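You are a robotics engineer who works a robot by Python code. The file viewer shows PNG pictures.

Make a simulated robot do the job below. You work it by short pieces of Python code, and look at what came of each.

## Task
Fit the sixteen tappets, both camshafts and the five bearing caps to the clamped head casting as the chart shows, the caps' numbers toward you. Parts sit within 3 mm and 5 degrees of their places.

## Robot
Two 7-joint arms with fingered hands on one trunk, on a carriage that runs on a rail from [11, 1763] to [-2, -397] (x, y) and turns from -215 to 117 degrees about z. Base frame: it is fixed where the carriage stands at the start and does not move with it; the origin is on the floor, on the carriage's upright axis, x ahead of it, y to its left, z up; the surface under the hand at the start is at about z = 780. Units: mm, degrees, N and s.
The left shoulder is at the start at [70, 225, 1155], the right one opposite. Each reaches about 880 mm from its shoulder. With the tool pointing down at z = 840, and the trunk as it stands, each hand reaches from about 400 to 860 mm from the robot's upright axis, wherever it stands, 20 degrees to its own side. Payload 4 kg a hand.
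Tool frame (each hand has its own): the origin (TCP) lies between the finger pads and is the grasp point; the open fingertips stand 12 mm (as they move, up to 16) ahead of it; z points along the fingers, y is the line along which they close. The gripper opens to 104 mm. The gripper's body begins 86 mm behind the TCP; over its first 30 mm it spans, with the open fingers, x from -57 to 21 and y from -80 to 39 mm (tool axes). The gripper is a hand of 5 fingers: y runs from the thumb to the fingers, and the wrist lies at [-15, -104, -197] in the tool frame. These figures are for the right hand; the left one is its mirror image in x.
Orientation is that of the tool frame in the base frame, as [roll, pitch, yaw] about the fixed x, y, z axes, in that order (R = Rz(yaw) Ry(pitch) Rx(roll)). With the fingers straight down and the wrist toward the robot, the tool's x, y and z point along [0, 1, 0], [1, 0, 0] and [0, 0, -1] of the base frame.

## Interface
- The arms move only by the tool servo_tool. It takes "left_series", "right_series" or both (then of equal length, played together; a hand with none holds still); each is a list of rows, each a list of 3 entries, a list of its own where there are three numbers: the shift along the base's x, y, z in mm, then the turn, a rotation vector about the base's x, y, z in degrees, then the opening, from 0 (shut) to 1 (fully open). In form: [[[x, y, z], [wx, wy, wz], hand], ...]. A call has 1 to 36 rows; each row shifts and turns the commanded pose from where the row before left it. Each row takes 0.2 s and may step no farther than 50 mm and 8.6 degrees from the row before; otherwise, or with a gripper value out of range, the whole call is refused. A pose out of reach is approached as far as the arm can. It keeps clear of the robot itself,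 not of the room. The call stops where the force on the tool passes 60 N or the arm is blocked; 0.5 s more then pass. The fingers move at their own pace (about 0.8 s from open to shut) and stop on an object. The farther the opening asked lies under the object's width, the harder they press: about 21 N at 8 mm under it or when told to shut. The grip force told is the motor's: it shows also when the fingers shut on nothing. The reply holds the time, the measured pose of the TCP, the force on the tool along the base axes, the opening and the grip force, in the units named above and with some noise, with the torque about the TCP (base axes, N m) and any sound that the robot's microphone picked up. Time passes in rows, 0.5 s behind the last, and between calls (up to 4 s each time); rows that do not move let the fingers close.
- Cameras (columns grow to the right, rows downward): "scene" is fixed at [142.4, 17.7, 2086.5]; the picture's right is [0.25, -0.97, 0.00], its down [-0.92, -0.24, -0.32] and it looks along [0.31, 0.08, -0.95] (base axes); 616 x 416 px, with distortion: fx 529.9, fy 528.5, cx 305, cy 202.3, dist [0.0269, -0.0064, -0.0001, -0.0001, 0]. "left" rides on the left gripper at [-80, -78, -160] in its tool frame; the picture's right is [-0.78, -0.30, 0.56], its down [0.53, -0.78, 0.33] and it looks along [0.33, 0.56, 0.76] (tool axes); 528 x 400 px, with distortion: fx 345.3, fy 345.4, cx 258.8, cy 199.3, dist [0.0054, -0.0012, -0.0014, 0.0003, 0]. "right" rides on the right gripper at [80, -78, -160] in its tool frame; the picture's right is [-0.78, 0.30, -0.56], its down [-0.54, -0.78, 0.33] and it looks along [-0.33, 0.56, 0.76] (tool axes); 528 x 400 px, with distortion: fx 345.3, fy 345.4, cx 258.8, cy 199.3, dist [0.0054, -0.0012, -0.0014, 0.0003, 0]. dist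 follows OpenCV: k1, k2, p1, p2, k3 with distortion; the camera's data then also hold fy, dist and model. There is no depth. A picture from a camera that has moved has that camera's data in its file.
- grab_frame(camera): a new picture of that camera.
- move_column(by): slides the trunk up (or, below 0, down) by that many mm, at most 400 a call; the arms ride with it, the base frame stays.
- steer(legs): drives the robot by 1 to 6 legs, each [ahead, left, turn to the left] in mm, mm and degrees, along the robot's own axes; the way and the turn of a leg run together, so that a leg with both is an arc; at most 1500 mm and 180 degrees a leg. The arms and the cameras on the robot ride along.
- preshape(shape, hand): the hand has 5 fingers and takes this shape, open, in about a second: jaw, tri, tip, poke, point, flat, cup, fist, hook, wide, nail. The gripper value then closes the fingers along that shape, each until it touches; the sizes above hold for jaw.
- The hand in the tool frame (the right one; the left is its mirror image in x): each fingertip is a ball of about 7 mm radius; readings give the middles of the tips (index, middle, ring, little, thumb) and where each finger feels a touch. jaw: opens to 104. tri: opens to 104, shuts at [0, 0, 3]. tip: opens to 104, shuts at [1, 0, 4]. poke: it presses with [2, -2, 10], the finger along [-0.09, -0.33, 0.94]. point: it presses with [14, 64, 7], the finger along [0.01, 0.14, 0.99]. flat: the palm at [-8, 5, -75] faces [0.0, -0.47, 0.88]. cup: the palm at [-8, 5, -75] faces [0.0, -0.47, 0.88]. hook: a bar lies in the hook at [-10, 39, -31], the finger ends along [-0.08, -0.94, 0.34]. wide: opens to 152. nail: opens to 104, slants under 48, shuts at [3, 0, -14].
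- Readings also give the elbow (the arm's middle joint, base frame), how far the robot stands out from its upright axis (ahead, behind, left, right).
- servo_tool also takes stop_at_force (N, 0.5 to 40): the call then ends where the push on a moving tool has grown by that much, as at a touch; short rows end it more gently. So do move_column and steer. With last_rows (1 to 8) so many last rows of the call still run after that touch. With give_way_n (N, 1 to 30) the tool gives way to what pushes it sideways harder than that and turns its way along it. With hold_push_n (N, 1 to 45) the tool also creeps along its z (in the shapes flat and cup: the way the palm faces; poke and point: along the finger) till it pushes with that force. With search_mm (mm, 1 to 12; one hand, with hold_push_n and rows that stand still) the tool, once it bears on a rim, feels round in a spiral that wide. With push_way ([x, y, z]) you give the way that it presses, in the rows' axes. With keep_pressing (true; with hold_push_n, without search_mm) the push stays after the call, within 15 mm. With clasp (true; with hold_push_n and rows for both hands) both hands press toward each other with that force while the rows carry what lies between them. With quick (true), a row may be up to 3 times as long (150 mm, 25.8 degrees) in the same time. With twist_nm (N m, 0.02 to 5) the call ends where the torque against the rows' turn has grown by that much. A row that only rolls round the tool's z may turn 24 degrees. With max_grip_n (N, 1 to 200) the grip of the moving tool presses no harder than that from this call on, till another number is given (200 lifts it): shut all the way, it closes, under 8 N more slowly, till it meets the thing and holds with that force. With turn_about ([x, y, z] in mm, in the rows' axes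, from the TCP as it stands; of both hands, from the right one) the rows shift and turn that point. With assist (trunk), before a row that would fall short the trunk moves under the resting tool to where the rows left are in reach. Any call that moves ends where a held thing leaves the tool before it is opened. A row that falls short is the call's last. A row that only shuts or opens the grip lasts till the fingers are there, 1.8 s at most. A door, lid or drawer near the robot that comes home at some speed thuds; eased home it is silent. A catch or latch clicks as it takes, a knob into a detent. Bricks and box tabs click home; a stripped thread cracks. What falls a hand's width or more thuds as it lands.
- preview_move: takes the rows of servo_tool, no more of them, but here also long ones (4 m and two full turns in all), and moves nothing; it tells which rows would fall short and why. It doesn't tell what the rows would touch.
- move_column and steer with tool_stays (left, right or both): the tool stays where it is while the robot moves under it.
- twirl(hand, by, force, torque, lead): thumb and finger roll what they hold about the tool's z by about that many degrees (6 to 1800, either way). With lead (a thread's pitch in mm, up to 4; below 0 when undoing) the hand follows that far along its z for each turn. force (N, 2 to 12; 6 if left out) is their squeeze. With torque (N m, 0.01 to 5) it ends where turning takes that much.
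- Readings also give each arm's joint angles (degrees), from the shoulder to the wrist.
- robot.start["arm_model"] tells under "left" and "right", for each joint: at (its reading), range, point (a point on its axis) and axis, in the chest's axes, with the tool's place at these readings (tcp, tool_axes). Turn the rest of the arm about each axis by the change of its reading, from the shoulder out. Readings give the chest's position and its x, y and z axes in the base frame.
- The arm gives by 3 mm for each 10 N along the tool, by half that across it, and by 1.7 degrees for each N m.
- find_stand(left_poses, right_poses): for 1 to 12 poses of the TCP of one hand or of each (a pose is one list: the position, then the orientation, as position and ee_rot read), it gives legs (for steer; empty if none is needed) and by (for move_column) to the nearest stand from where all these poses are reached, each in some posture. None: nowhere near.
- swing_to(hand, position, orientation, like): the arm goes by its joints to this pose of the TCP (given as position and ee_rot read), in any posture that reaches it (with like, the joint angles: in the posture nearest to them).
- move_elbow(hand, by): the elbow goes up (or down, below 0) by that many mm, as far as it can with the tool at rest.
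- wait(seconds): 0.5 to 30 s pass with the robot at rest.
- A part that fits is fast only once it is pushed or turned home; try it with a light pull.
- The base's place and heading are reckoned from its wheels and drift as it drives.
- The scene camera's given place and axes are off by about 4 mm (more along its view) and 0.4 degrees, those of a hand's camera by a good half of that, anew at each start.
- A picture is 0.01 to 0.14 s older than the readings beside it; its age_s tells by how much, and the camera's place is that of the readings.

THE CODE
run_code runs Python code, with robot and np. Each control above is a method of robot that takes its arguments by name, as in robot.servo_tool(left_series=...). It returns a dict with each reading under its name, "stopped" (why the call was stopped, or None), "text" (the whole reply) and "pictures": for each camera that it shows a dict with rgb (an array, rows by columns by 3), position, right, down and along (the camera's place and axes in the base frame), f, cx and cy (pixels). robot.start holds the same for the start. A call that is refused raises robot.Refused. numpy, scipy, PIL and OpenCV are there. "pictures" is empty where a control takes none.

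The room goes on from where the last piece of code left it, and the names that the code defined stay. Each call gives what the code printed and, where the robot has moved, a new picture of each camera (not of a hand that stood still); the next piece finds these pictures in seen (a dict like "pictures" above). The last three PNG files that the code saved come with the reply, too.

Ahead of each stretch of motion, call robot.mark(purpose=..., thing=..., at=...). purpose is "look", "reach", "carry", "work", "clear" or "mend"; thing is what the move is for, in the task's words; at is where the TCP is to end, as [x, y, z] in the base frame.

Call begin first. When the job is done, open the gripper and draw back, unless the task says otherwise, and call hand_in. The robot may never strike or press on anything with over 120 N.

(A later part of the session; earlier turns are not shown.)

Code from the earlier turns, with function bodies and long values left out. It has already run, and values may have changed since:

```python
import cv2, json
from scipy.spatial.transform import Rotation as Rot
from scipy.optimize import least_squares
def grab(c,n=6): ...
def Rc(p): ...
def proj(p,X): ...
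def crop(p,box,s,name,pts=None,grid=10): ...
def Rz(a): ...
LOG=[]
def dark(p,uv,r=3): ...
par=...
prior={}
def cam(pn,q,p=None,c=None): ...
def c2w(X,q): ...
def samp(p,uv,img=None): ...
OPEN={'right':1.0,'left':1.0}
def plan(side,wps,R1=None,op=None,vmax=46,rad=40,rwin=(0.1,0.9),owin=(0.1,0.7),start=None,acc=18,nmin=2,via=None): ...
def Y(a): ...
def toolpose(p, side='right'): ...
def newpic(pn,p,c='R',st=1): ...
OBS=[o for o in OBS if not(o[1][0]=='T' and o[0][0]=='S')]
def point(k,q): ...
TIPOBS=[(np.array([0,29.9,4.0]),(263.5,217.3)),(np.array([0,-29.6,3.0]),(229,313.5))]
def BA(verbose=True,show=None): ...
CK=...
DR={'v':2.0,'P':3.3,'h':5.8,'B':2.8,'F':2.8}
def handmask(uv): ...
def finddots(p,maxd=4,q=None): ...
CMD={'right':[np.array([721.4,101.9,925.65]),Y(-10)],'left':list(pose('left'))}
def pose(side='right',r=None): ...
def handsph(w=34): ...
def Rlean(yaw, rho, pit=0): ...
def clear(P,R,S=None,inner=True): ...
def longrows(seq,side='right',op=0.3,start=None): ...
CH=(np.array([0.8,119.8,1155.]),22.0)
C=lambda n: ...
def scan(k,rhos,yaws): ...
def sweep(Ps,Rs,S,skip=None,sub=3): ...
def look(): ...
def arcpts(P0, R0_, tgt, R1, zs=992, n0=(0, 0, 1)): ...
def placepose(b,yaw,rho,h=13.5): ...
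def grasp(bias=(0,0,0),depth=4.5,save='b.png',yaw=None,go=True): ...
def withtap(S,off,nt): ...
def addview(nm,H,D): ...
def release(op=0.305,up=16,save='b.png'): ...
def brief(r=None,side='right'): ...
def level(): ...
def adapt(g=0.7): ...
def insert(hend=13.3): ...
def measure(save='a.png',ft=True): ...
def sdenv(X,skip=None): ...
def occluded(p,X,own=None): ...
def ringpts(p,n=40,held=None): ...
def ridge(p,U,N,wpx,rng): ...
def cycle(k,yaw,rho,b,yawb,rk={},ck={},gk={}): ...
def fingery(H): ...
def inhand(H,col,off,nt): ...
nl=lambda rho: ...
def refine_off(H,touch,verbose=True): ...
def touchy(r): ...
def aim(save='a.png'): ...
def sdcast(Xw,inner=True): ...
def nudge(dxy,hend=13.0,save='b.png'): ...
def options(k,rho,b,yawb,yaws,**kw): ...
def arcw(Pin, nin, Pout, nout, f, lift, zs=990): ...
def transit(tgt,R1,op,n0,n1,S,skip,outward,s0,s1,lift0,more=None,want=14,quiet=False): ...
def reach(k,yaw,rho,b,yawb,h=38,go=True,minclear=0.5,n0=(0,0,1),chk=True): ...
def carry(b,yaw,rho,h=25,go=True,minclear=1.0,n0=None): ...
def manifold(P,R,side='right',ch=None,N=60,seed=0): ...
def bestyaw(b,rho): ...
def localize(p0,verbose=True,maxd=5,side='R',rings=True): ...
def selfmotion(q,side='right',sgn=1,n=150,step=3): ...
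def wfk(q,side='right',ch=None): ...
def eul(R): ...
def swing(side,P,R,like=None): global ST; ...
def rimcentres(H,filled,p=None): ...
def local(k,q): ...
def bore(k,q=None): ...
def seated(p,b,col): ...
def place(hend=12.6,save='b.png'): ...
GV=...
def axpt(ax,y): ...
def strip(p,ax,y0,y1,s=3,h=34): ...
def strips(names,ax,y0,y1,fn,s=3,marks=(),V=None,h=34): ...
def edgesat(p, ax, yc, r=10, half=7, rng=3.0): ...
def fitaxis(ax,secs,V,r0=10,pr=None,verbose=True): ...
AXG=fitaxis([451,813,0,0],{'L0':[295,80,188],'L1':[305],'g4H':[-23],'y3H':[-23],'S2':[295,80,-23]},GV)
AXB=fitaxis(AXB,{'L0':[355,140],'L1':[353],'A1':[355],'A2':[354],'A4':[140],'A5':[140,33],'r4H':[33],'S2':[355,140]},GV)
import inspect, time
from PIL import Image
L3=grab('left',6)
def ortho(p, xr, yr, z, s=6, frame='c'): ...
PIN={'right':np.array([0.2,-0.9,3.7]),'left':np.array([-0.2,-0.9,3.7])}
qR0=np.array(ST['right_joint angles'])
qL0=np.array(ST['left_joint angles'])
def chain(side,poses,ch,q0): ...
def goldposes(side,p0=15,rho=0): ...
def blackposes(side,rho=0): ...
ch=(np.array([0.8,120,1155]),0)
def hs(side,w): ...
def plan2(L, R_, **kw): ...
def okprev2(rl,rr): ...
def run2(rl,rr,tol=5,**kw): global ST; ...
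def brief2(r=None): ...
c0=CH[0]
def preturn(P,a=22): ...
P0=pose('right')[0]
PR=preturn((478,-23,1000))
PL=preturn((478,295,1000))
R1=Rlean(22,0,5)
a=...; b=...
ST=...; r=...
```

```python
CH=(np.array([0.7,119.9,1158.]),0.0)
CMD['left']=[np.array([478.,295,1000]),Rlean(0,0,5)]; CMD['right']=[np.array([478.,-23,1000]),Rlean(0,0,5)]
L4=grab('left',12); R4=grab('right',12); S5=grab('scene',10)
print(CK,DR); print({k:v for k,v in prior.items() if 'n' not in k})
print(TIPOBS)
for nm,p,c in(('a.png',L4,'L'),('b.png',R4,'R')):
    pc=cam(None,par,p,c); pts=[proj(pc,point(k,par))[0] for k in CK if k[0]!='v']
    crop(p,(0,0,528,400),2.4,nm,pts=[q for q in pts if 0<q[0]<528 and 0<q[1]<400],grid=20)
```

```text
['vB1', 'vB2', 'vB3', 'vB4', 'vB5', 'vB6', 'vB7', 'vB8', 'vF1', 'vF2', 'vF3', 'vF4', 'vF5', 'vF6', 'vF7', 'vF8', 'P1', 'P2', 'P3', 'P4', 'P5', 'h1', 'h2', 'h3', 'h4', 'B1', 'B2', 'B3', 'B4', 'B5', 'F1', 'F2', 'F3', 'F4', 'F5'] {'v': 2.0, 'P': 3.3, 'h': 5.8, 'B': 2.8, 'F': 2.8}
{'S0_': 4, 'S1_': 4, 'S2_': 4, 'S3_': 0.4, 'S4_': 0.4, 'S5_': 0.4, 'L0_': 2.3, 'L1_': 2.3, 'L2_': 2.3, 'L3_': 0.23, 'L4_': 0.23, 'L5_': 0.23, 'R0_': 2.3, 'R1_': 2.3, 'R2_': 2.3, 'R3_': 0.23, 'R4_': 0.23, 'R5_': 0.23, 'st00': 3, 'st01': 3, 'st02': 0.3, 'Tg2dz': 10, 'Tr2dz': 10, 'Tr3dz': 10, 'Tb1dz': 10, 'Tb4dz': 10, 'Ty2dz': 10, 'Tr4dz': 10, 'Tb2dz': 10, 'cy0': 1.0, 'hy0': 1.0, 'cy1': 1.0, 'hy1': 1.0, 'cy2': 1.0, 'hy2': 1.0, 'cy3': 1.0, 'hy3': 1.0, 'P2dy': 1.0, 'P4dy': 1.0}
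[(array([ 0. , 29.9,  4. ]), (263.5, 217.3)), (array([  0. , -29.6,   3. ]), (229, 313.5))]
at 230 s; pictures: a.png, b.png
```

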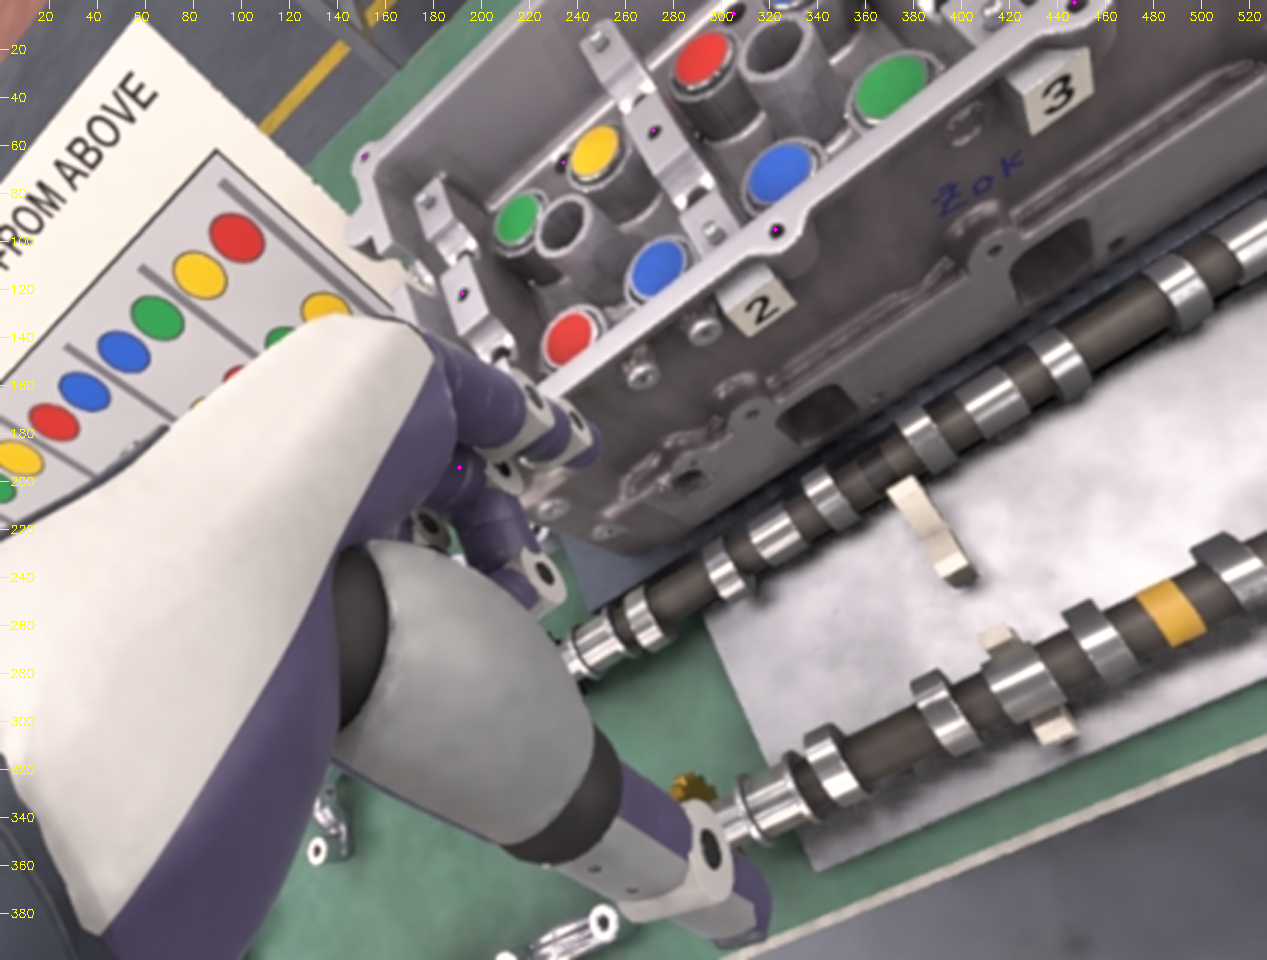

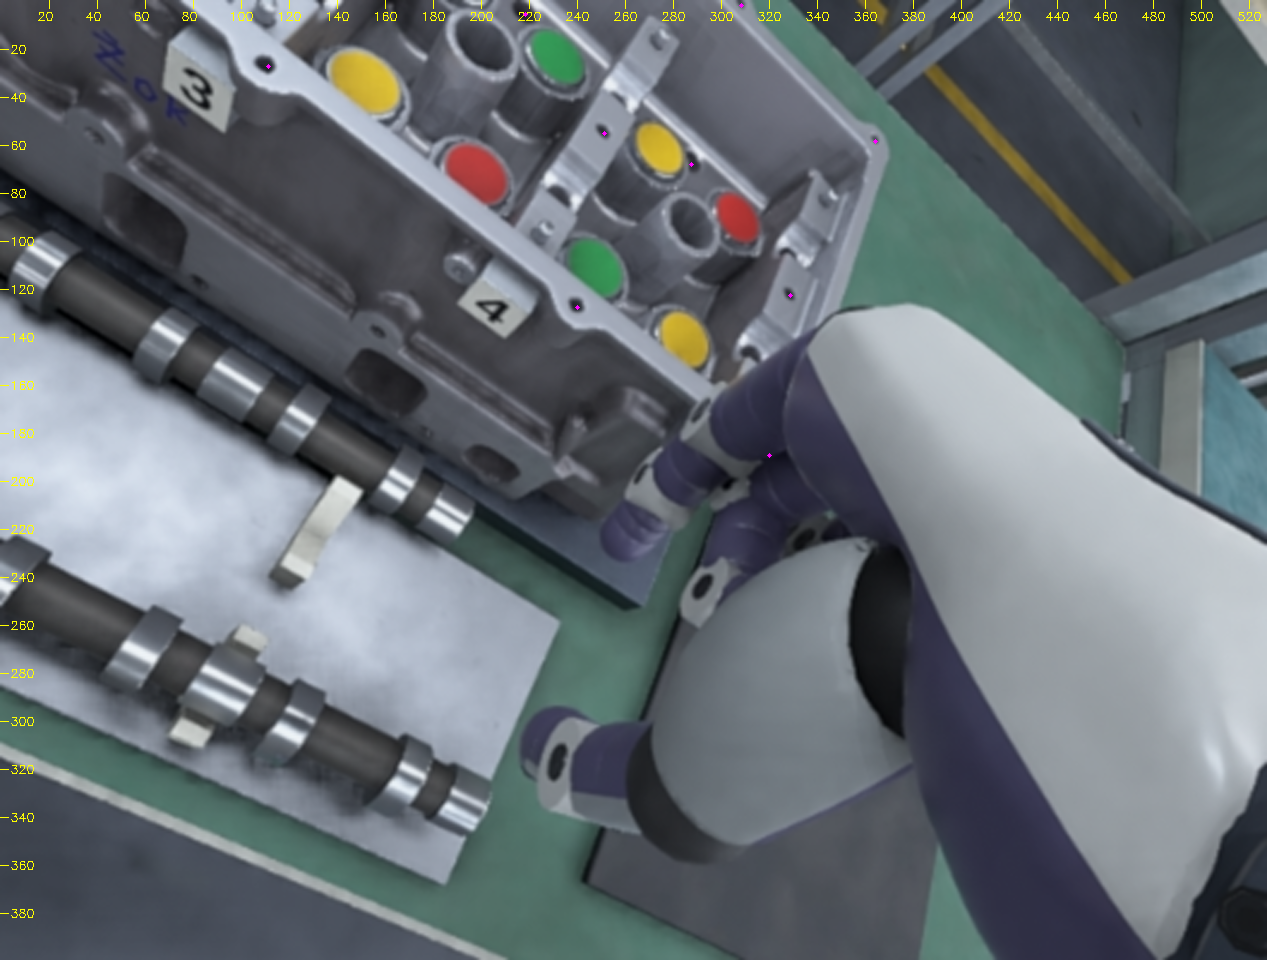

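```python
_hm=handmask
MASKSIDE='R'
def handmask(uv):
    return _hm(uv) if MASKSIDE=='R' else _hm((2*258.8-uv[0]-3,uv[1]))
def dots(p,c,maxd=3):
    global MASKSIDE
    MASKSIDE=c if c!='S' else 'R'
    D=finddots(cam(None,par,p,c),maxd); MASKSIDE='R'; return D
for j,s in enumerate((1.5,1.5,0.15)): par[f'st2{j}']=0.; prior[f'st2{j}']=s
for nm,p,c,st in(('L4',L4,'L',2),('R4',R4,'R',2),('L3',L3,'L',1)):
    D=dots(p,c); D={k:v for k,v in D.items() if k[0] in 'PBF'}; print(nm,list(D))
    newpic(nm,p,c,st)
    for k,v in D.items(): OBS.append((nm,k,v))
print([ (o[0],o[1]) for o in OBS if o[0] in('L1',)])
# cap holes in L3
pc=cam(None,par,L3,'L')
for n in range(1,6):
    for e in 'amb':
        k=f'c{n}{e}'; uv=proj(pc,point(k,par))[0]; u=dark(L3,uv,2.6); OBS.append(('L3',k,u))
t=time.time(); sd=BA(verbose=False); print(time.time()-t)
print('; '.join(f'{k}={par[k]:.2f}±{sd[k]:.2f}' for k in par if k[:2] in('st',) or (k[0] in 'LR' and k[2:]=='_') or k[:3] in('L4n','R4n','L3n') or k in('cx','cy','cz','cyaw')))
for nm in('L4','R4','L3'):
    print(nm,[(o[1],(proj(C(nm),point(o[1],par))[0]-o[2]).round(1).tolist()) for o in OBS if o[0]==nm])
```

```text
L4 ['P1', 'P2', 'B1', 'F2']
R4 ['P4', 'P5', 'B5', 'F3', 'F4']
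L3 ['P1', 'F1']
[('L1', 'P1'), ('L1', 'F1'), ('L1', 'vB1'), ('L1', 'vB2'), ('L1', 'vF1'), ('L1', 'vF2'), ('L1', 'h1'), ('L1', 'c2b'), ('L1', 'c2m'), ('L1', 'c2a'), ('L1', 'c4b'), ('L1', 'c4m'), ('L1', 'c4a'), ('L1', 'c3b'), ('L1', 'c3m'), ('L1', 'c3a'), ('L1', 'c5a'), ('L1', 'c5m'), ('L1', 'c5b'), ('L1', 'c1a'), ('L1', 'c1m'), ('L1', 'c1b')]
12.988009691238403
cx=680.17±0.52; cy=131.91±0.45; cz=930.12±0.64; cyaw=-0.33±0.06; L0_=0.30±0.98; L1_=2.24±0.92; L2_=-2.63±0.83; L3_=0.07±0.08; L4_=0.02±0.08; L5_=-0.12±0.08; R0_=0.48±0.48; R1_=1.11±0.55; R2_=2.56±0.54; R3_=-0.18±0.05; R4_=-0.04±0.05; R5_=0.12±0.06; st00=-0.06±0.85; st01=-0.26±1.08; st02=-0.03±0.07; st20=0.24±0.72; st21=-0.40±0.90; st22=-0.00±0.07; L4n0=-0.43±0.66; L4n1=-0.08±0.66; L4n2=-0.22±0.69; L4n3=-0.01±0.06; L4n4=-0.02±0.06; L4n5=-0.03±0.07; R4n0=0.10±0.60; R4n1=0.26±0.64; R4n2=0.30±0.56; R4n3=-0.03±0.06; R4n4=-0.01±0.06; R4n5=0.02±0.06; L3n0=0.19±0.63; L3n1=0.07±0.64; L3n2=-0.03±0.59; L3n3=0.03±0.06; L3n4=-0.00±0.06; L3n5=0.04±0.06
L4 [('P1', [0.0, 0.1]), ('P2', [-0.0, -0.2]), ('B1', [-0.1, 0.2]), ('F2', [0.0, -0.0])]
R4 [('P4', [0.1, -0.0]), ('P5', [0.1, 0.1]), ('B5', [-0.2, 0.1]), ('F3', [0.0, -0.0]), ('F4', [-0.1, 0.0])]
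L3 [('P1', [0.2, -0.0]), ('F1', [0.0, 0.1]), ('c1a', [0.1, -0.0]), ('c1m', [0.0, 0.0]), ('c1b', [-0.2, -0.0]), ('c2a', [-0.1, -0.0]), ('c2m', [0.2, -0.0]), ('c2b', [-0.1, 0.1]), ('c3a', [-0.0, -0.0]), ('c3m', [-0.0, 0.0]), ('c3b', [-0.2, 0.0]), ('c4a', [0.0, -0.1]), ('c4m', [-0.1, -0.0]), ('c4b', [0.1, -0.1]), ('c5a', [0.1, -0.0]), ('c5m', [-0.0, -0.1]), ('c5b', [-0.0, -0.0])]
at 230 s; pictures: none, as the robot has not moved
```

```python
newpic('S5',S5,'S')
for k in('L4','R4','L3','S5','S3','S2','L0','L1','A1','A2','A4','A5','R1','H8'): GV[k]=C(k)
AXG2=fitaxis(AXG,{'L4':[295,270,213,188],'R4':[80,-23],'L3':[295],'S3':[295,80,-23],'S5':[80]},GV)
AXG2=fitaxis(AXG2,{'L4':[295],'R4':[80,-23],'L3':[295],'S3':[295,80,-23],'S5':[80]},GV)
AXB2=fitaxis(AXB,{'L4':[354,140],'R4':[140,33],'L3':[354],'S3':[354,140,33],'S5':[140,33]},GV)
strips(['L4','L3','S3'],AXG2,160,420,'a.png',s=5,h=26)
strips(['R4','S3'],AXG2,-100,160,'b.png',s=5,h=26)
strips(['L4','R4','S3','A1','A4'],AXB2,-50,470,'c.png',s=2.6,h=34)
```

```text
axis [450.81 820.32   6.27  -3.96] r 9.98 sd [ 0.65  3.93  5.14 32.03  0.2 ] 14 edges rms 1.06
axis [450.15 823.05   5.1    4.15] r 10.18 sd [ 0.93  4.55  6.29 35.16  0.27] 9 edges rms 0.29
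axis [558.94 790.56 -26.73 115.48] r 9.84 sd [ 2.46  6.82 17.72 47.56  0.21] 14 edges rms 1.02
at 230 s; pictures: a.png, b.png, c.png
```

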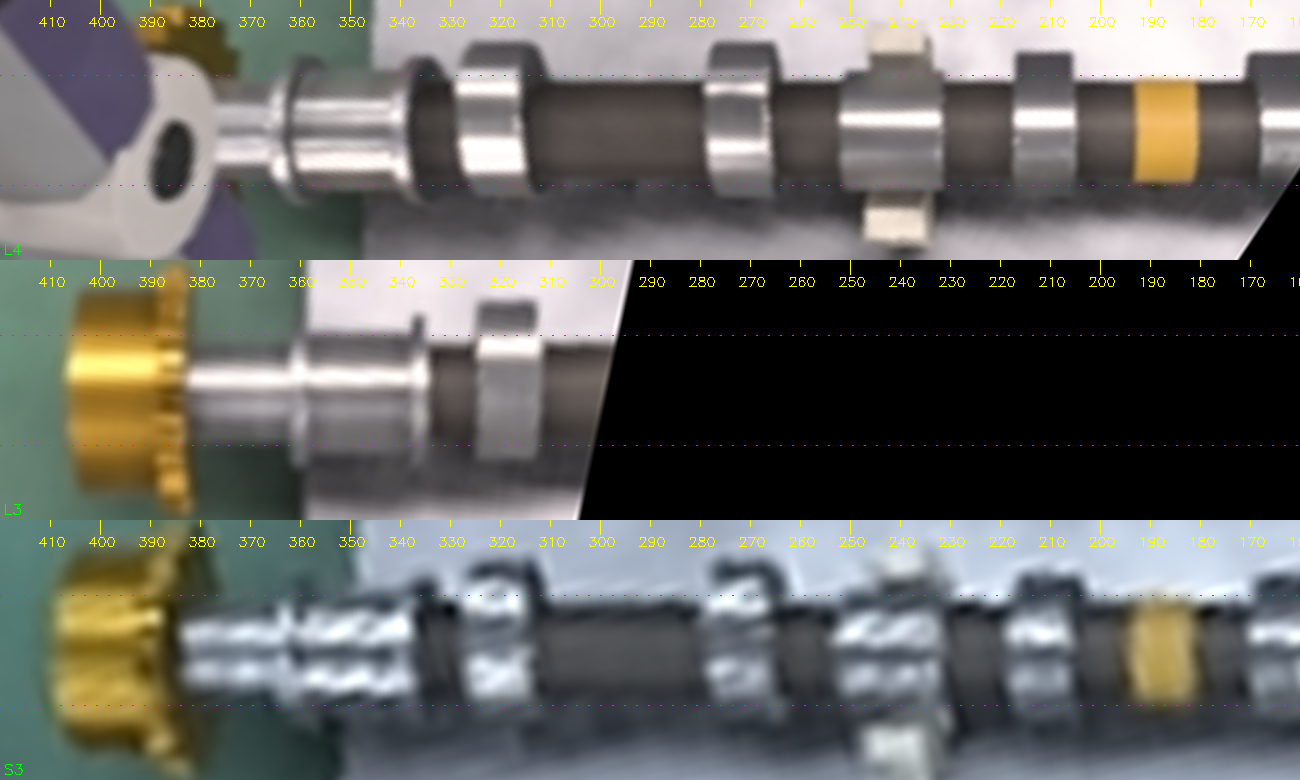

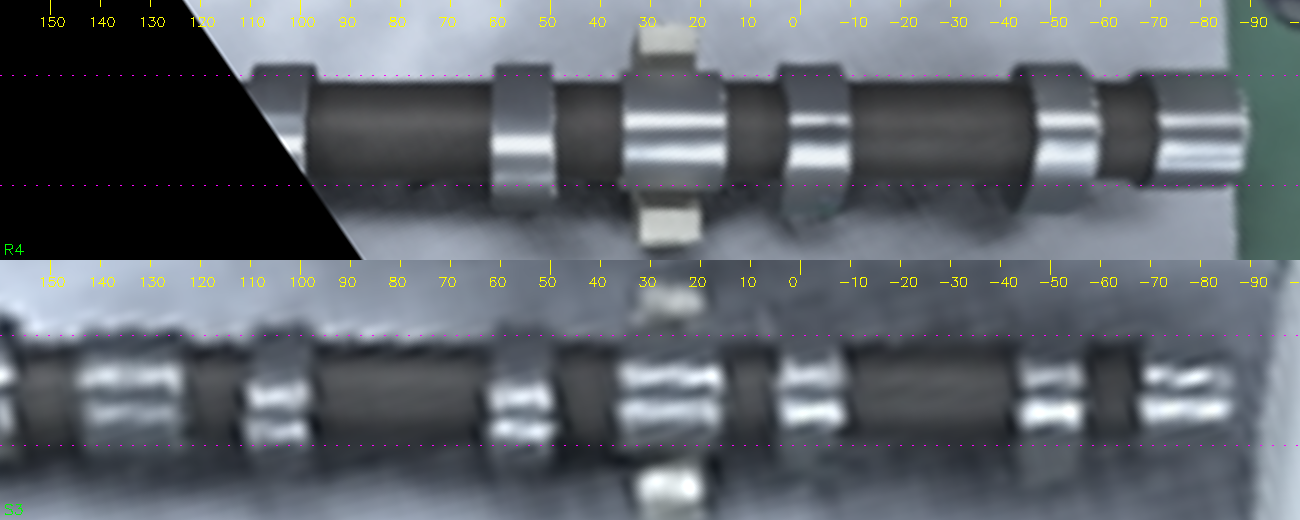

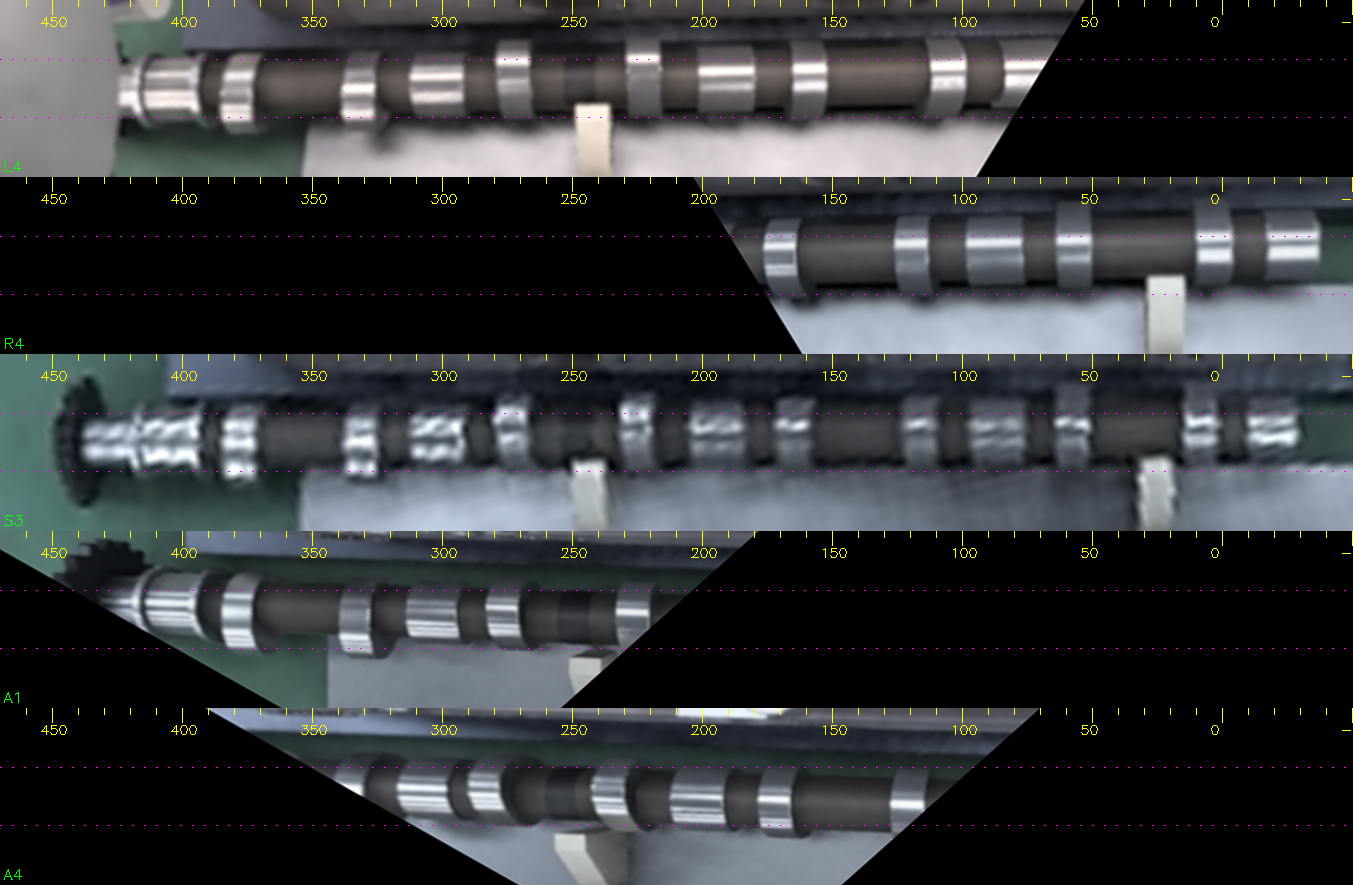

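```python
AXG=np.array([450.5,822.,5.5,0.])
PITG=23
RG=Rlean(0,0,PITG)
def tcpfor(side,A,R,depth=2.0):
    # TCP that puts the shaft axis point A between the tips, the tips `depth` past the axis
    return np.array(A,float)-R@(PIN[side]-[0,0,depth])
GY={'left':295.,'right':-25.}
hov={s:tcpfor(s,axpt(AXG,GY[s]),RG)-RG[:,2]*38 for s in GY}; print(hov)
a,b=plan2(dict(wps=[hov['left']],R1=RG,op=0.38),dict(wps=[hov['right']],R1=RG,op=0.38),rwin=(0,.9),owin=(0,.6),vmax=36,acc=14)
print(len(a[0]),sweep(a[1],a[2],hs('left',38)),sweep(b[1],b[2],hs('right',38)))
# whole job in preview
def seqG(s):
    A=axpt(AXG,GY[s]); T=c2w([31.3,GY[s]-348+215,0],par)
    return [(hov[s],RG),(tcpfor(s,A,RG),RG),(tcpfor(s,A+[0,0,165],RG),RG),(tcpfor(s,T+[-130,0,60],RG),RG),(tcpfor(s,T+[0,0,60],RG),RG),(tcpfor(s,T,RG),RG),(tcpfor(s,T,RG)-RG[:,2]*70,RG)]
print(okprev2(longrows(seqG('left'),'left'),longrows(seqG('right'),'right')))
for s in GY:
    print(s,[ (o[0].tolist(),o[2]) for o in chain(s,seqG(s),CH,ST[s+'_joint angles'])][-3:])
    print(clear(seqG(s)[-2][0],RG,hs(s,18)),clear(seqG(s)[-2][0],RG,hs(s,28)))
```

```text
{'left': array([467.63798017, 295.2       , 858.19238467]), 'right': array([465.87798017, -25.2       , 858.19238467])}
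7 {'shaft': (12.5, 6)} {'shaft': (11.0, 6)}
True
left [([95.0, 18.0, -89.0, 44.0, 85.0, -82.0, 26.0], np.float64(32.7)), ([89.0, 18.0, -87.0, 45.0, 81.0, -78.0, 27.0], np.float64(36.8)), ([94.0, 8.0, -83.0, 22.0, 81.0, -83.0, 15.0], np.float64(20.3))]
{'front': 82.1, 'back': 9.6, 'right': 328.4, 'left': 31.1, 'outer': 94.8, 'ped': 22.7, 'tube': 2.6} {'front': 78.5, 'back': 6.3, 'right': 328.4, 'left': 31.1, 'outer': 91.1, 'ped': 22.7, 'tube': 4.3}
right [([97.0, 15.0, -96.0, 43.0, -89.0, 80.0, -151.0], np.float64(20.6)), ([92.0, 16.0, -95.0, 45.0, -92.0, 75.0, -150.0], np.float64(21.9)), ([96.0, 5.0, -92.0, 22.0, -90.0, 81.0, -163.0], np.float64(9.2))]
{'front': 82.1, 'back': 9.6, 'right': 30.2, 'left': 330.3, 'outer': 37.7, 'ped': 26.0, 'tube': 2.6} {'front': 78.5, 'back': 6.3, 'right': 30.2, 'left': 330.3, 'outer': 37.7, 'ped': 26.0, 'tube': 4.3}
at 230 s; pictures: scene
```

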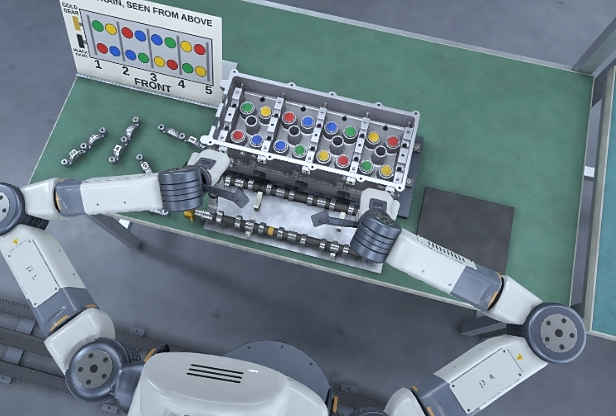

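```python
robot.mark(purpose='reach',thing='gold-gear camshaft',at=hov['right'].round().tolist())
r=run2(a[0],b[0]); brief2()
L5=grab('left',12); R5=grab('right',12); S6=grab('scene',6)
print(r['left_fingertips'],r['right_fingertips'])
for nm,p,c in(('L5',L5,'L'),('R5',R5,'R')): newpic(nm,p,c,2); GV[nm]=C(nm)
print(toolpose(L5,'left')[0].round(1),toolpose(R5,'right')[0].round(1))
crop(L5,(0,0,528,400),2.4,'a.png',grid=20); crop(R5,(0,0,528,400),2.4,'b.png',grid=20)
```

```text
stop None t 231.4
  left P [467.1, 294.1, 858.8] [-157.0, 0.1, 89.7] cmd [467.6 295.2 858.2] F [0.1, -0.4, 0.1] T [0.01, -0.03, 0.01] w 40.5 g 0.1 q [74.8, 50.0, -85.6, 115.3, 65.3, -81.7, 66.2]
  right P [465.7, -25.7, 855.1] [-157.0, -0.2, 90.5] cmd [465.9 -25.2 858.2] F [-0.2, -0.5, -0.5] T [0.02, -0.01, -0.03] w 37.5 g 0.0 q [78.4, 45.5, -90.6, 114.9, -114.3, 80.5, -108.9]
[[-0.3, 27.2, 3.2], [9.3, -4.4, -46.8], [25.0, -6.8, -55.8], [36.9, -8.6, -61.6], [1.0, -28.0, 2.8]] [[0.0, 26.7, 3.8], [-9.3, -3.3, -47.3], [-24.6, -6.8, -54.7], [-36.3, -8.0, -61.7], [-0.1, -27.7, 2.2]]
[467.9 295.  858.8] [466.  -26.4 857.4]
at 231 s; pictures: scene, right, left, a.png, b.png
```

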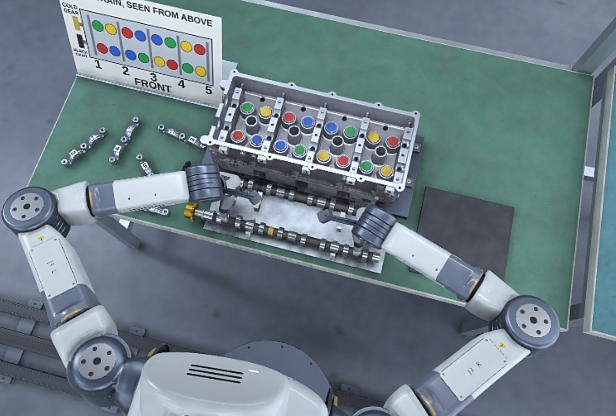

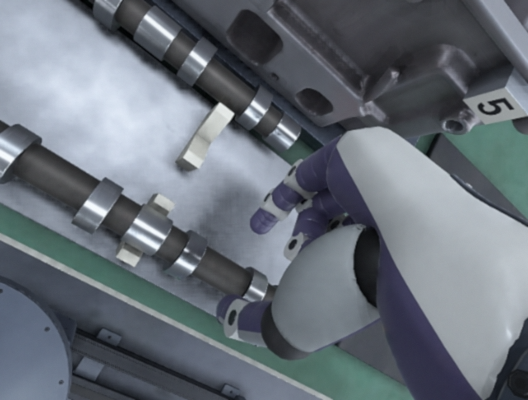

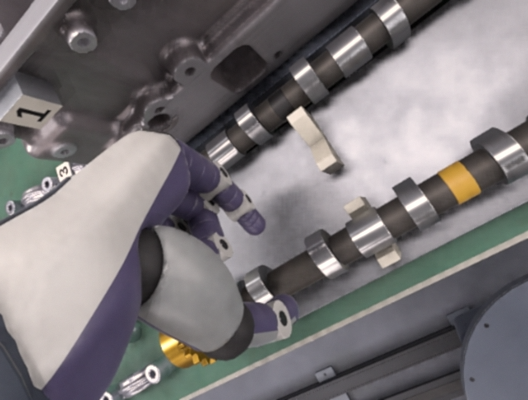

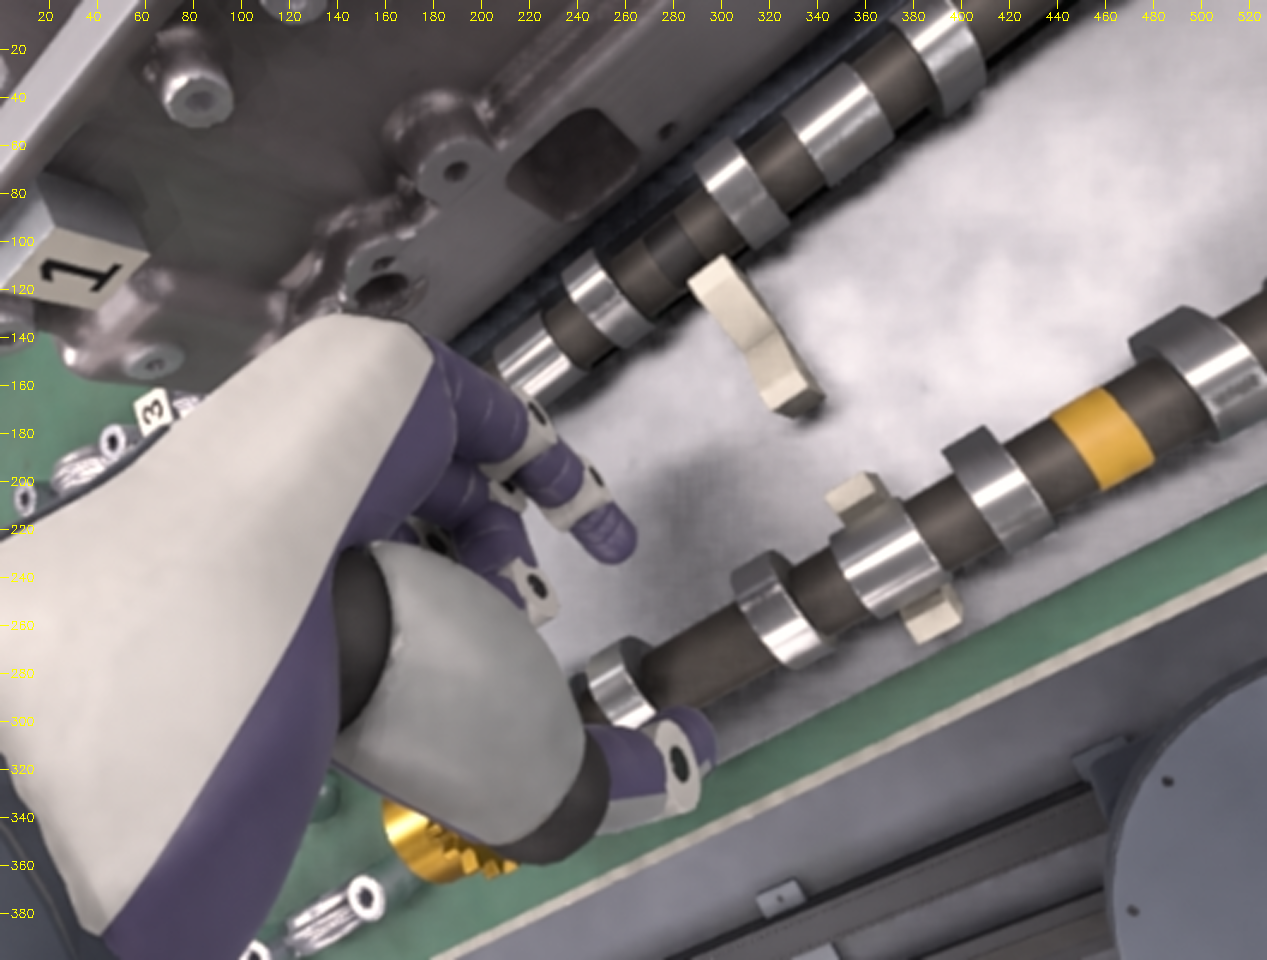

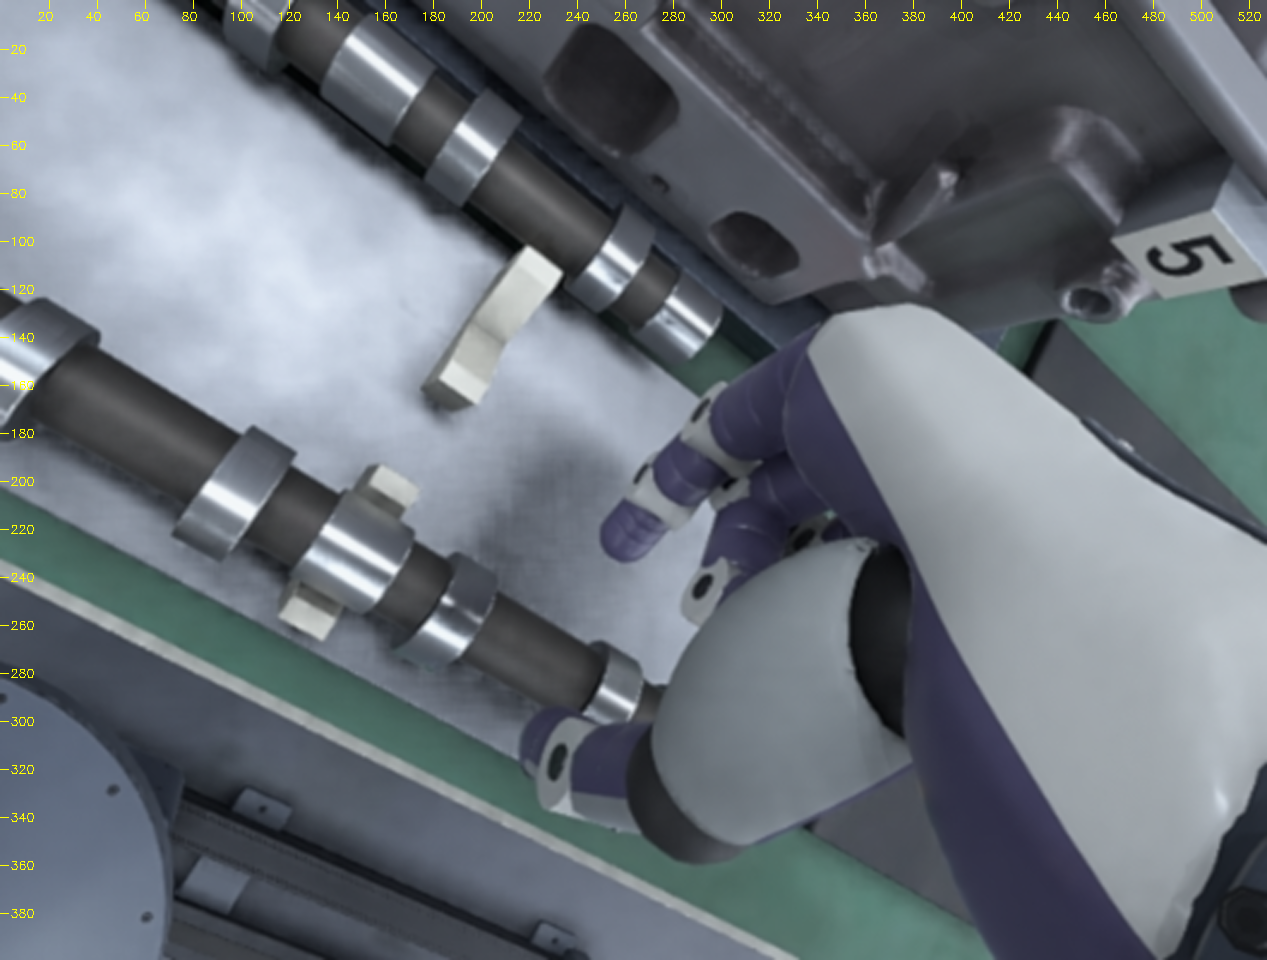

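```python
DIM=dict(p=107.3,b=24.,wl=6.,wj=10.,wb=6.,fo=13.5,e5=416.,r=10.,rj=12.)
def sframe(x):
    # x: x0,z0 (at y=150), slopes, yJ1
    u=np.array([x[2]/1000,1,x[3]/1000]); u/=np.linalg.norm(u); return axpt(x,x[4]),u
def srings(D):
    # (s, side of the metal (+1: metal lies at greater s), kind)
    out=[(-D['fo'],1,'f'),(-D['e5'],-1,'j')]
    for k in range(4):
        c=-D['p']*(k+.5)
        for l in(c+D['b'],c-D['b']): out+=[(l+D['wl'],-1,'l'),(l-D['wl'],1,'l')]
    for k in(1,2,3): out+=[(-D['p']*k+D['wj'],-1,'j'),(-D['p']*k-D['wj'],1,'j')]
    out+=[(-1.5*D['p']+D['wb'],-1,'b'),(-1.5*D['p']-D['wb'],1,'b')]
    return out
def ssil(D):
    out=[]
    for k in range(4):
        c=-D['p']*(k+.5); out+=[c+d for d in((-12,-6,0,6,12) if k!=1 else(-12,12))]
        out+=[c+36.8,c-36.8]
    return out
def lin(p):
    if 'lin' not in p: p['lin']=[((p['rgb'][...,c]/255.)**2.2) for c in range(3)]
    return p['lin']
def masked(uv,c):
    H_,W_=(416,616) if c=='S' else (400,528)
    if not(3<uv[0]<W_-4 and 3<uv[1]<H_-4): return True
    if c=='S': return False
    return _hm(uv) if c=='R' else _hm((2*258.8-uv[0]-3,uv[1]))
def edge1(p,X,ts,mmpx,th=9):
    # X: samples (len(ts), m, 3); returns the place of the strongest colour step
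    U=proj(p,X.reshape(-1,3)); V=np.stack([samp(p,U,p['rgb'][...,c].astype(float)).reshape(len(ts),-1).mean(1) for c in range(3)],1)
    k=max(int(round(mmpx*.6/(ts[1]-ts[0]))),2); g=np.linalg.norm(V[2*k:]-V[:-2*k],axis=1)
    if len(g)<5: return None
    i=g.argmax()
    if not(0<i<len(g)-1) or g[i]<th: return None
    w=np.clip(g-.7*g[i],0,None); j0=i;j1=i
    while j0>0 and w[j0-1]>0: j0-=1
    while j1<len(g)-1 and w[j1+1]>0: j1+=1
    return (w[j0:j1+1]*ts[k:-k][j0:j1+1]).sum()/w[j0:j1+1].sum()
def smeasure(p,c,x,D,rng=2.6,srange=(-999,999),band=True,sides=(1,-1)):
    O,u=sframe(x); o=p['position']; E=[]; ts=np.arange(-rng,rng+.01,.1)
    def basis(s):
        A=O+s*u; v=o-A; al=v@u; v=v-al*u; d=np.linalg.norm(v); v/=d; n=np.cross(u,v); n*=np.sign(n[0]); return A,v,n,al,d,np.linalg.norm(o-A)/p['f']
    for i,(s,sd_,kind) in enumerate(srings(D)):
        if not srange[0]<s<srange[1] or (kind=='b' and not band): continue
        A,v,n,al,d,mmpx=basis(s)
        if (A-o)@Rc(p)[2]<50: continue
        toward=al*sd_<0
        if kind=='b': rk='r'
        elif toward or abs(al)/d<.03: rk='r'
        elif kind=='j': rk='rj'
        else: continue
        for a_ in(-32,0,32):
            an=np.radians(a_+np.linspace(-12,12,5)); Q=A+D[rk]*(np.cos(an)[:,None]*v+np.sin(an)[:,None]*n)
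            if masked(proj(p,Q[2])[0],c): continue
            t=edge1(p,Q[None]+ts[:,None,None]*u,ts,mmpx)
            if t is not None: E.append(('ring',i,rk,Q[2]+t*u,mmpx))
    for s in ssil(D):
        if not srange[0]<s<srange[1]: continue
        A,v,n,al,d,mmpx=basis(s)
        if (A-o)@Rc(p)[2]<50: continue
        for sg in sides:
            Q=A+sg*D['r']*n+np.linspace(-2,2,5)[:,None]*u
            if masked(proj(p,Q[2])[0],c): continue
            t=edge1(p,Q[None]+ts[:,None,None]*n,ts,mmpx)
            if t is not None: E.append(('sil',sg,n,Q[2]+t*n,mmpx))
    return E
def sresid(E,o,x,D,dt=np.zeros(3)):
    O,u=sframe(x); RS=srings(D); res=[]; o=o+dt
    for e in E:
        X=e[3]+dt; d=X-o; d/=np.linalg.norm(d); sig=np.hypot(.15,.3*e[4])
        if e[0]=='sil':
            m=np.cross(u,d); m/=np.linalg.norm(m); m*=np.sign(m@e[2]); res.append(((X-O)@m-e[1]*D['r'])/sig)
        else:
            w=o-O; wp=w-(w@u)*u; dp=d-(d@u)*u; a_=dp@dp; b_=wp@dp; disc=max(b_*b_-a_*(wp@wp-D[e[2]]**2),0); t=(-b_-np.sqrt(disc))/a_
            res.append(((w+t*d)@u-RS[e[1]][0])/sig)
    return np.array(res)
def sfit(x,views,D=None,free=(),pr=None,nuis=0.5,rngs=(3.2,2.2,1.8),verbose=True,fixed=()):
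    # views: list of (camera, kind, options)
    D=dict(D or DIM); x=np.array(x,float); nv=len(views); dt=np.zeros((nv,3)); x_0=x.copy()
    for rng in rngs:
        Es=[]
        for (p,c,op),d_ in zip(views,dt):
            q=dict(p); q['position']=p['position']+d_
            Es.append([e[:3]+(e[3]-d_,e[4]) for e in smeasure(q,c,x,D,rng*(1.5 if c=='S' else 1),**op)])
        def f(z,det=False):
            D_={**D,**dict(zip(free,z[5:5+len(free)]))}; T=z[5+len(free):].reshape(nv,3)
            R_=[sresid(E,v[0]['position'],z[:5],D_,t) for E,v,t in zip(Es,views,T)]
            if det: return R_
            return np.concatenate(R_+[T.ravel()/nuis,(z[:5]-x_0)/(pr if pr is not None else np.array([20,20,100,100,20])),[(D_[k]-DIM[k])/1.0 for k in free]])
        s=least_squares(f,np.r_[x,[D[k] for k in free],dt.ravel()],loss='soft_l1'); z=s.x
        x=z[:5]; D.update(zip(free,z[5:5+len(free)])); dt=z[5+len(free):].reshape(nv,3)
    sd=np.sqrt(np.diag(np.linalg.pinv(s.jac.T@s.jac)))
    if verbose:
        print('shaft',x.round(2),'sd',sd[:5].round(2),{k:round(float(D[k]),2) for k in free})
        print('  ',[(len(r_),float(np.sqrt((r_**2).mean()).round(2)) if len(r_) else 0,t.round(1).tolist()) for r_,t in zip(f(z,True),dt)])
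    return x,D,dt,Es
VG=[(GV['L5'],'L',{}),(GV['R5'],'R',{}),(GV['L4'],'L',{}),(GV['R4'],'R',{}),(GV['L3'],'L',{}),(GV['S3'],'S',{})]
XG,D1,dtG,Es=sfit([450.5,822,5.5,0,348],VG,free=('p','b','wl','wj','wb','fo','e5','r'))
for i,nm in((0,'a.png'),(1,'b.png')):
    crop(VG[i][0],(0,60,528,360),2.6,nm,pts=proj(VG[i][0],[e[3] for e in Es[i]]),grid=20)
```

```text
shaft [450.42 822.84   3.1   15.22 347.87] sd [0.3  0.66 0.79 3.12 0.4 ] {'p': 107.08, 'b': 24.23, 'wl': 5.94, 'wj': 9.83, 'wb': 5.94, 'fo': 12.99, 'e5': 416.65, 'r': 9.9}
   [(33, 1.35, [-0.4, -1.1, -0.4]), (28, 1.27, [-2.1, 1.4, -0.3]), (42, 0.64, [0.0, -0.2, 0.2]), (42, 0.85, [0.3, 0.4, 0.1]), (7, 0.34, [0.5, -0.4, 0.1]), (85, 0.49, [0.2, 0.2, 0.2])]
at 231 s; pictures: a.png, b.png
```

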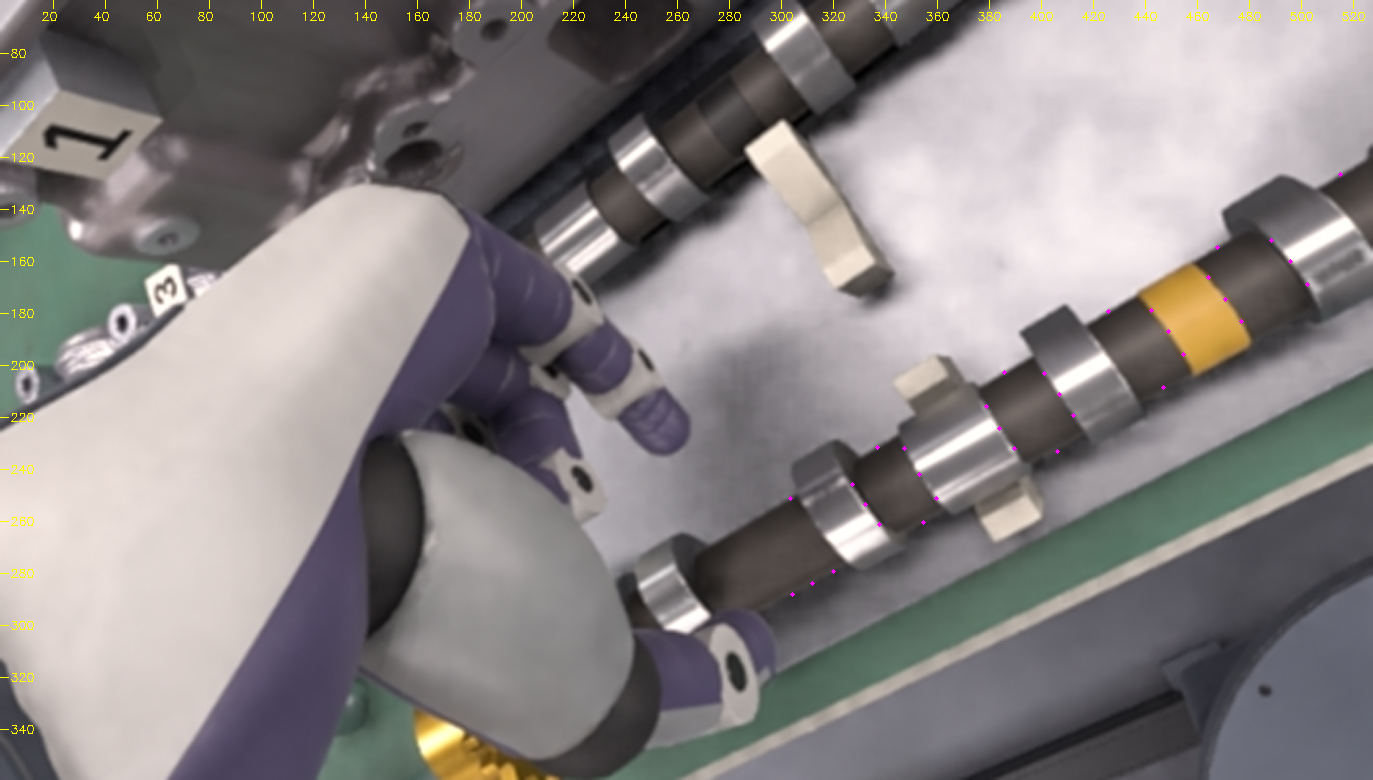

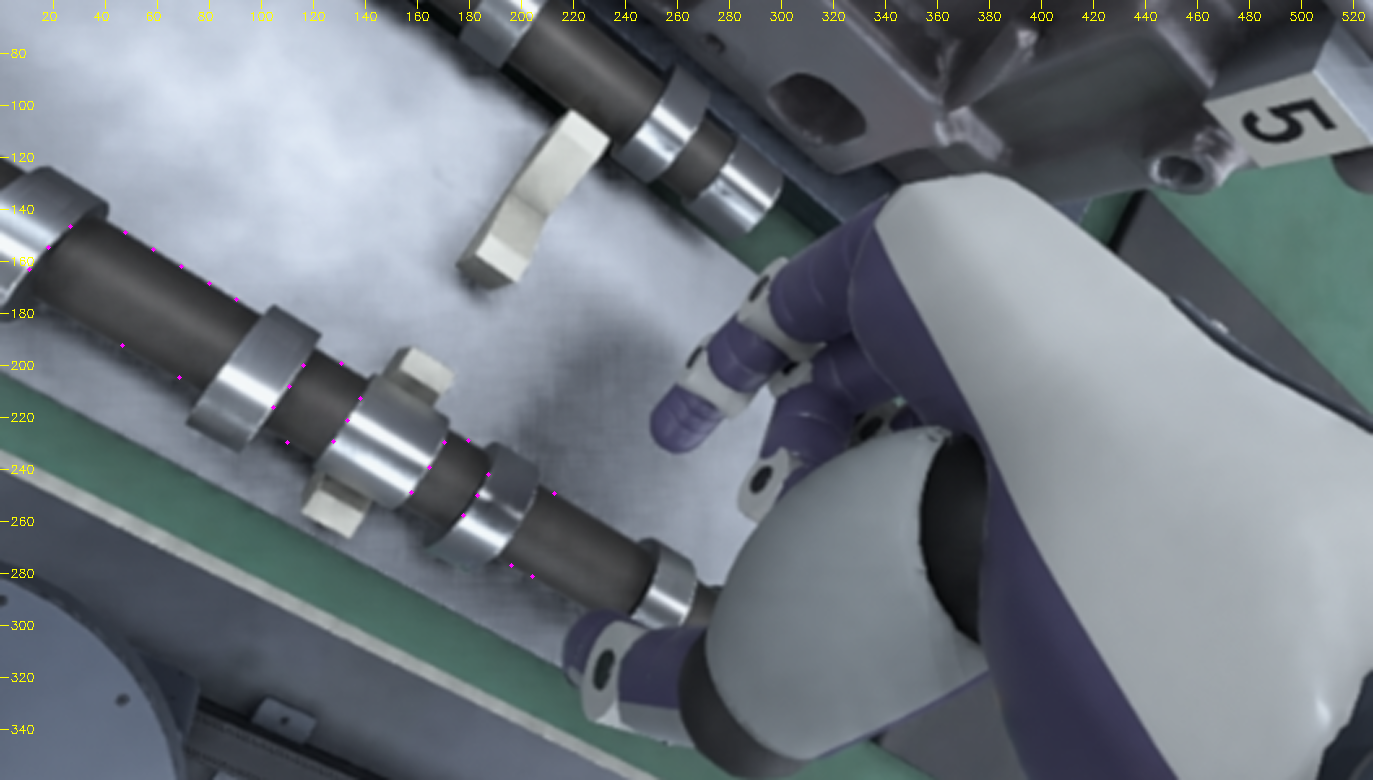

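```python
XG,D1,dtG,Es=sfit([450.5,822,5.5,0,348],VG,free=('p','b','wl','wj','wb','fo','e5','r'),pr=np.array([20,20,100,.5,20]),nuis=.8,rngs=(3.5,2.5,2.2,2))
VG1=[(p,c,dict(sides=(1,))) for p,c,_ in VG]
XG,D1,dtG,Es=sfit(XG,VG1,free=('p','b','wl','wj','wb','fo','e5'),pr=np.array([20,20,100,.5,20]),nuis=.8,rngs=(3.5,2.5,2.2,2))
def tile(items,name,s=6,h=36):
    ims=[]
    for p,uv,lab in items:
        x0,y0=int(uv[0]-h),int(uv[1]-h); img=cv2.copyMakeBorder(p['rgb'],100,100,100,100,cv2.BORDER_CONSTANT)[y0+100:y0+100+2*h,x0+100:x0+100+2*h]
        im=cv2.resize(np.ascontiguousarray(img),None,fx=s,fy=s,interpolation=cv2.INTER_CUBIC)
        for x in range((x0//10+1)*10,x0+2*h,10):
            X=int((x-x0+.5)*s); cv2.line(im,(X,0),(X,8),(255,255,0),1); cv2.putText(im,str(x),(X-12,20),0,0.4,(255,0,0),1)
        for y in range((y0//10+1)*10,y0+2*h,10):
            Y_=int((y-y0+.5)*s); cv2.line(im,(0,Y_),(8,Y_),(255,255,0),1); cv2.putText(im,str(y),(10,Y_+4),0,0.4,(255,0,0),1)
        cv2.putText(im,lab,(2*h*s-60,2*h*s-6),0,.5,(0,255,0),1); ims.append(im)
    n=3 if len(ims)>4 or len(ims)==3 else 2
    while len(ims)%n: ims.append(np.zeros_like(ims[0]))
    Image.fromarray(np.concatenate([np.concatenate(ims[i:i+n],1) for i in range(0,len(ims),n)])).save(name)
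tile([(GV[k],proj(GV[k],[520,243,815])[0],k) for k in('L4','L5','A4')]+[(GV[k],proj(GV[k],[520,26,815])[0],k) for k in('R4','R5','S3')],'a.png',s=5,h=45)
strips(['L5','L4'],XG[:4],150,340,'b.png',s=7,h=26)
strips(['R5','R4'],XG[:4],-70,120,'c.png',s=7,h=26)
```

```text
shaft [450.44 822.89   4.82   0.38 347.76] sd [0.41 0.99 0.71 0.69 0.48] {'p': 107.11, 'b': 24.22, 'wl': 6.04, 'wj': 9.83, 'wb': 5.92, 'fo': 12.8, 'e5': 416.15, 'r': 9.93}
   [(32, 1.54, [-0.2, -1.2, -1.4]), (28, 1.36, [-2.2, 1.1, 0.4]), (44, 0.75, [0.2, -0.3, -1.3]), (42, 0.95, [0.2, 0.3, 1.5]), (9, 0.65, [0.3, 0.0, 0.1]), (88, 0.61, [0.3, 0.0, 0.1])]
shaft [450.35 822.9    5.38   0.66 347.75] sd [0.42 0.89 0.82 0.61 0.48] {'p': 107.11, 'b': 24.25, 'wl': 6.07, 'wj': 9.83, 'wb': 5.92, 'fo': 12.82, 'e5': 416.13}
   [(26, 1.37, [-0.3, -1.2, -0.9]), (23, 1.28, [-2.2, 1.1, 0.3]), (40, 0.73, [0.4, -0.3, -1.2]), (37, 0.81, [0.1, 0.3, 1.6]), (8, 0.61, [0.5, 0.0, 0.2]), (78, 0.59, [0.2, 0.0, 0.1])]
at 231 s; pictures: a.png, b.png, c.png
```

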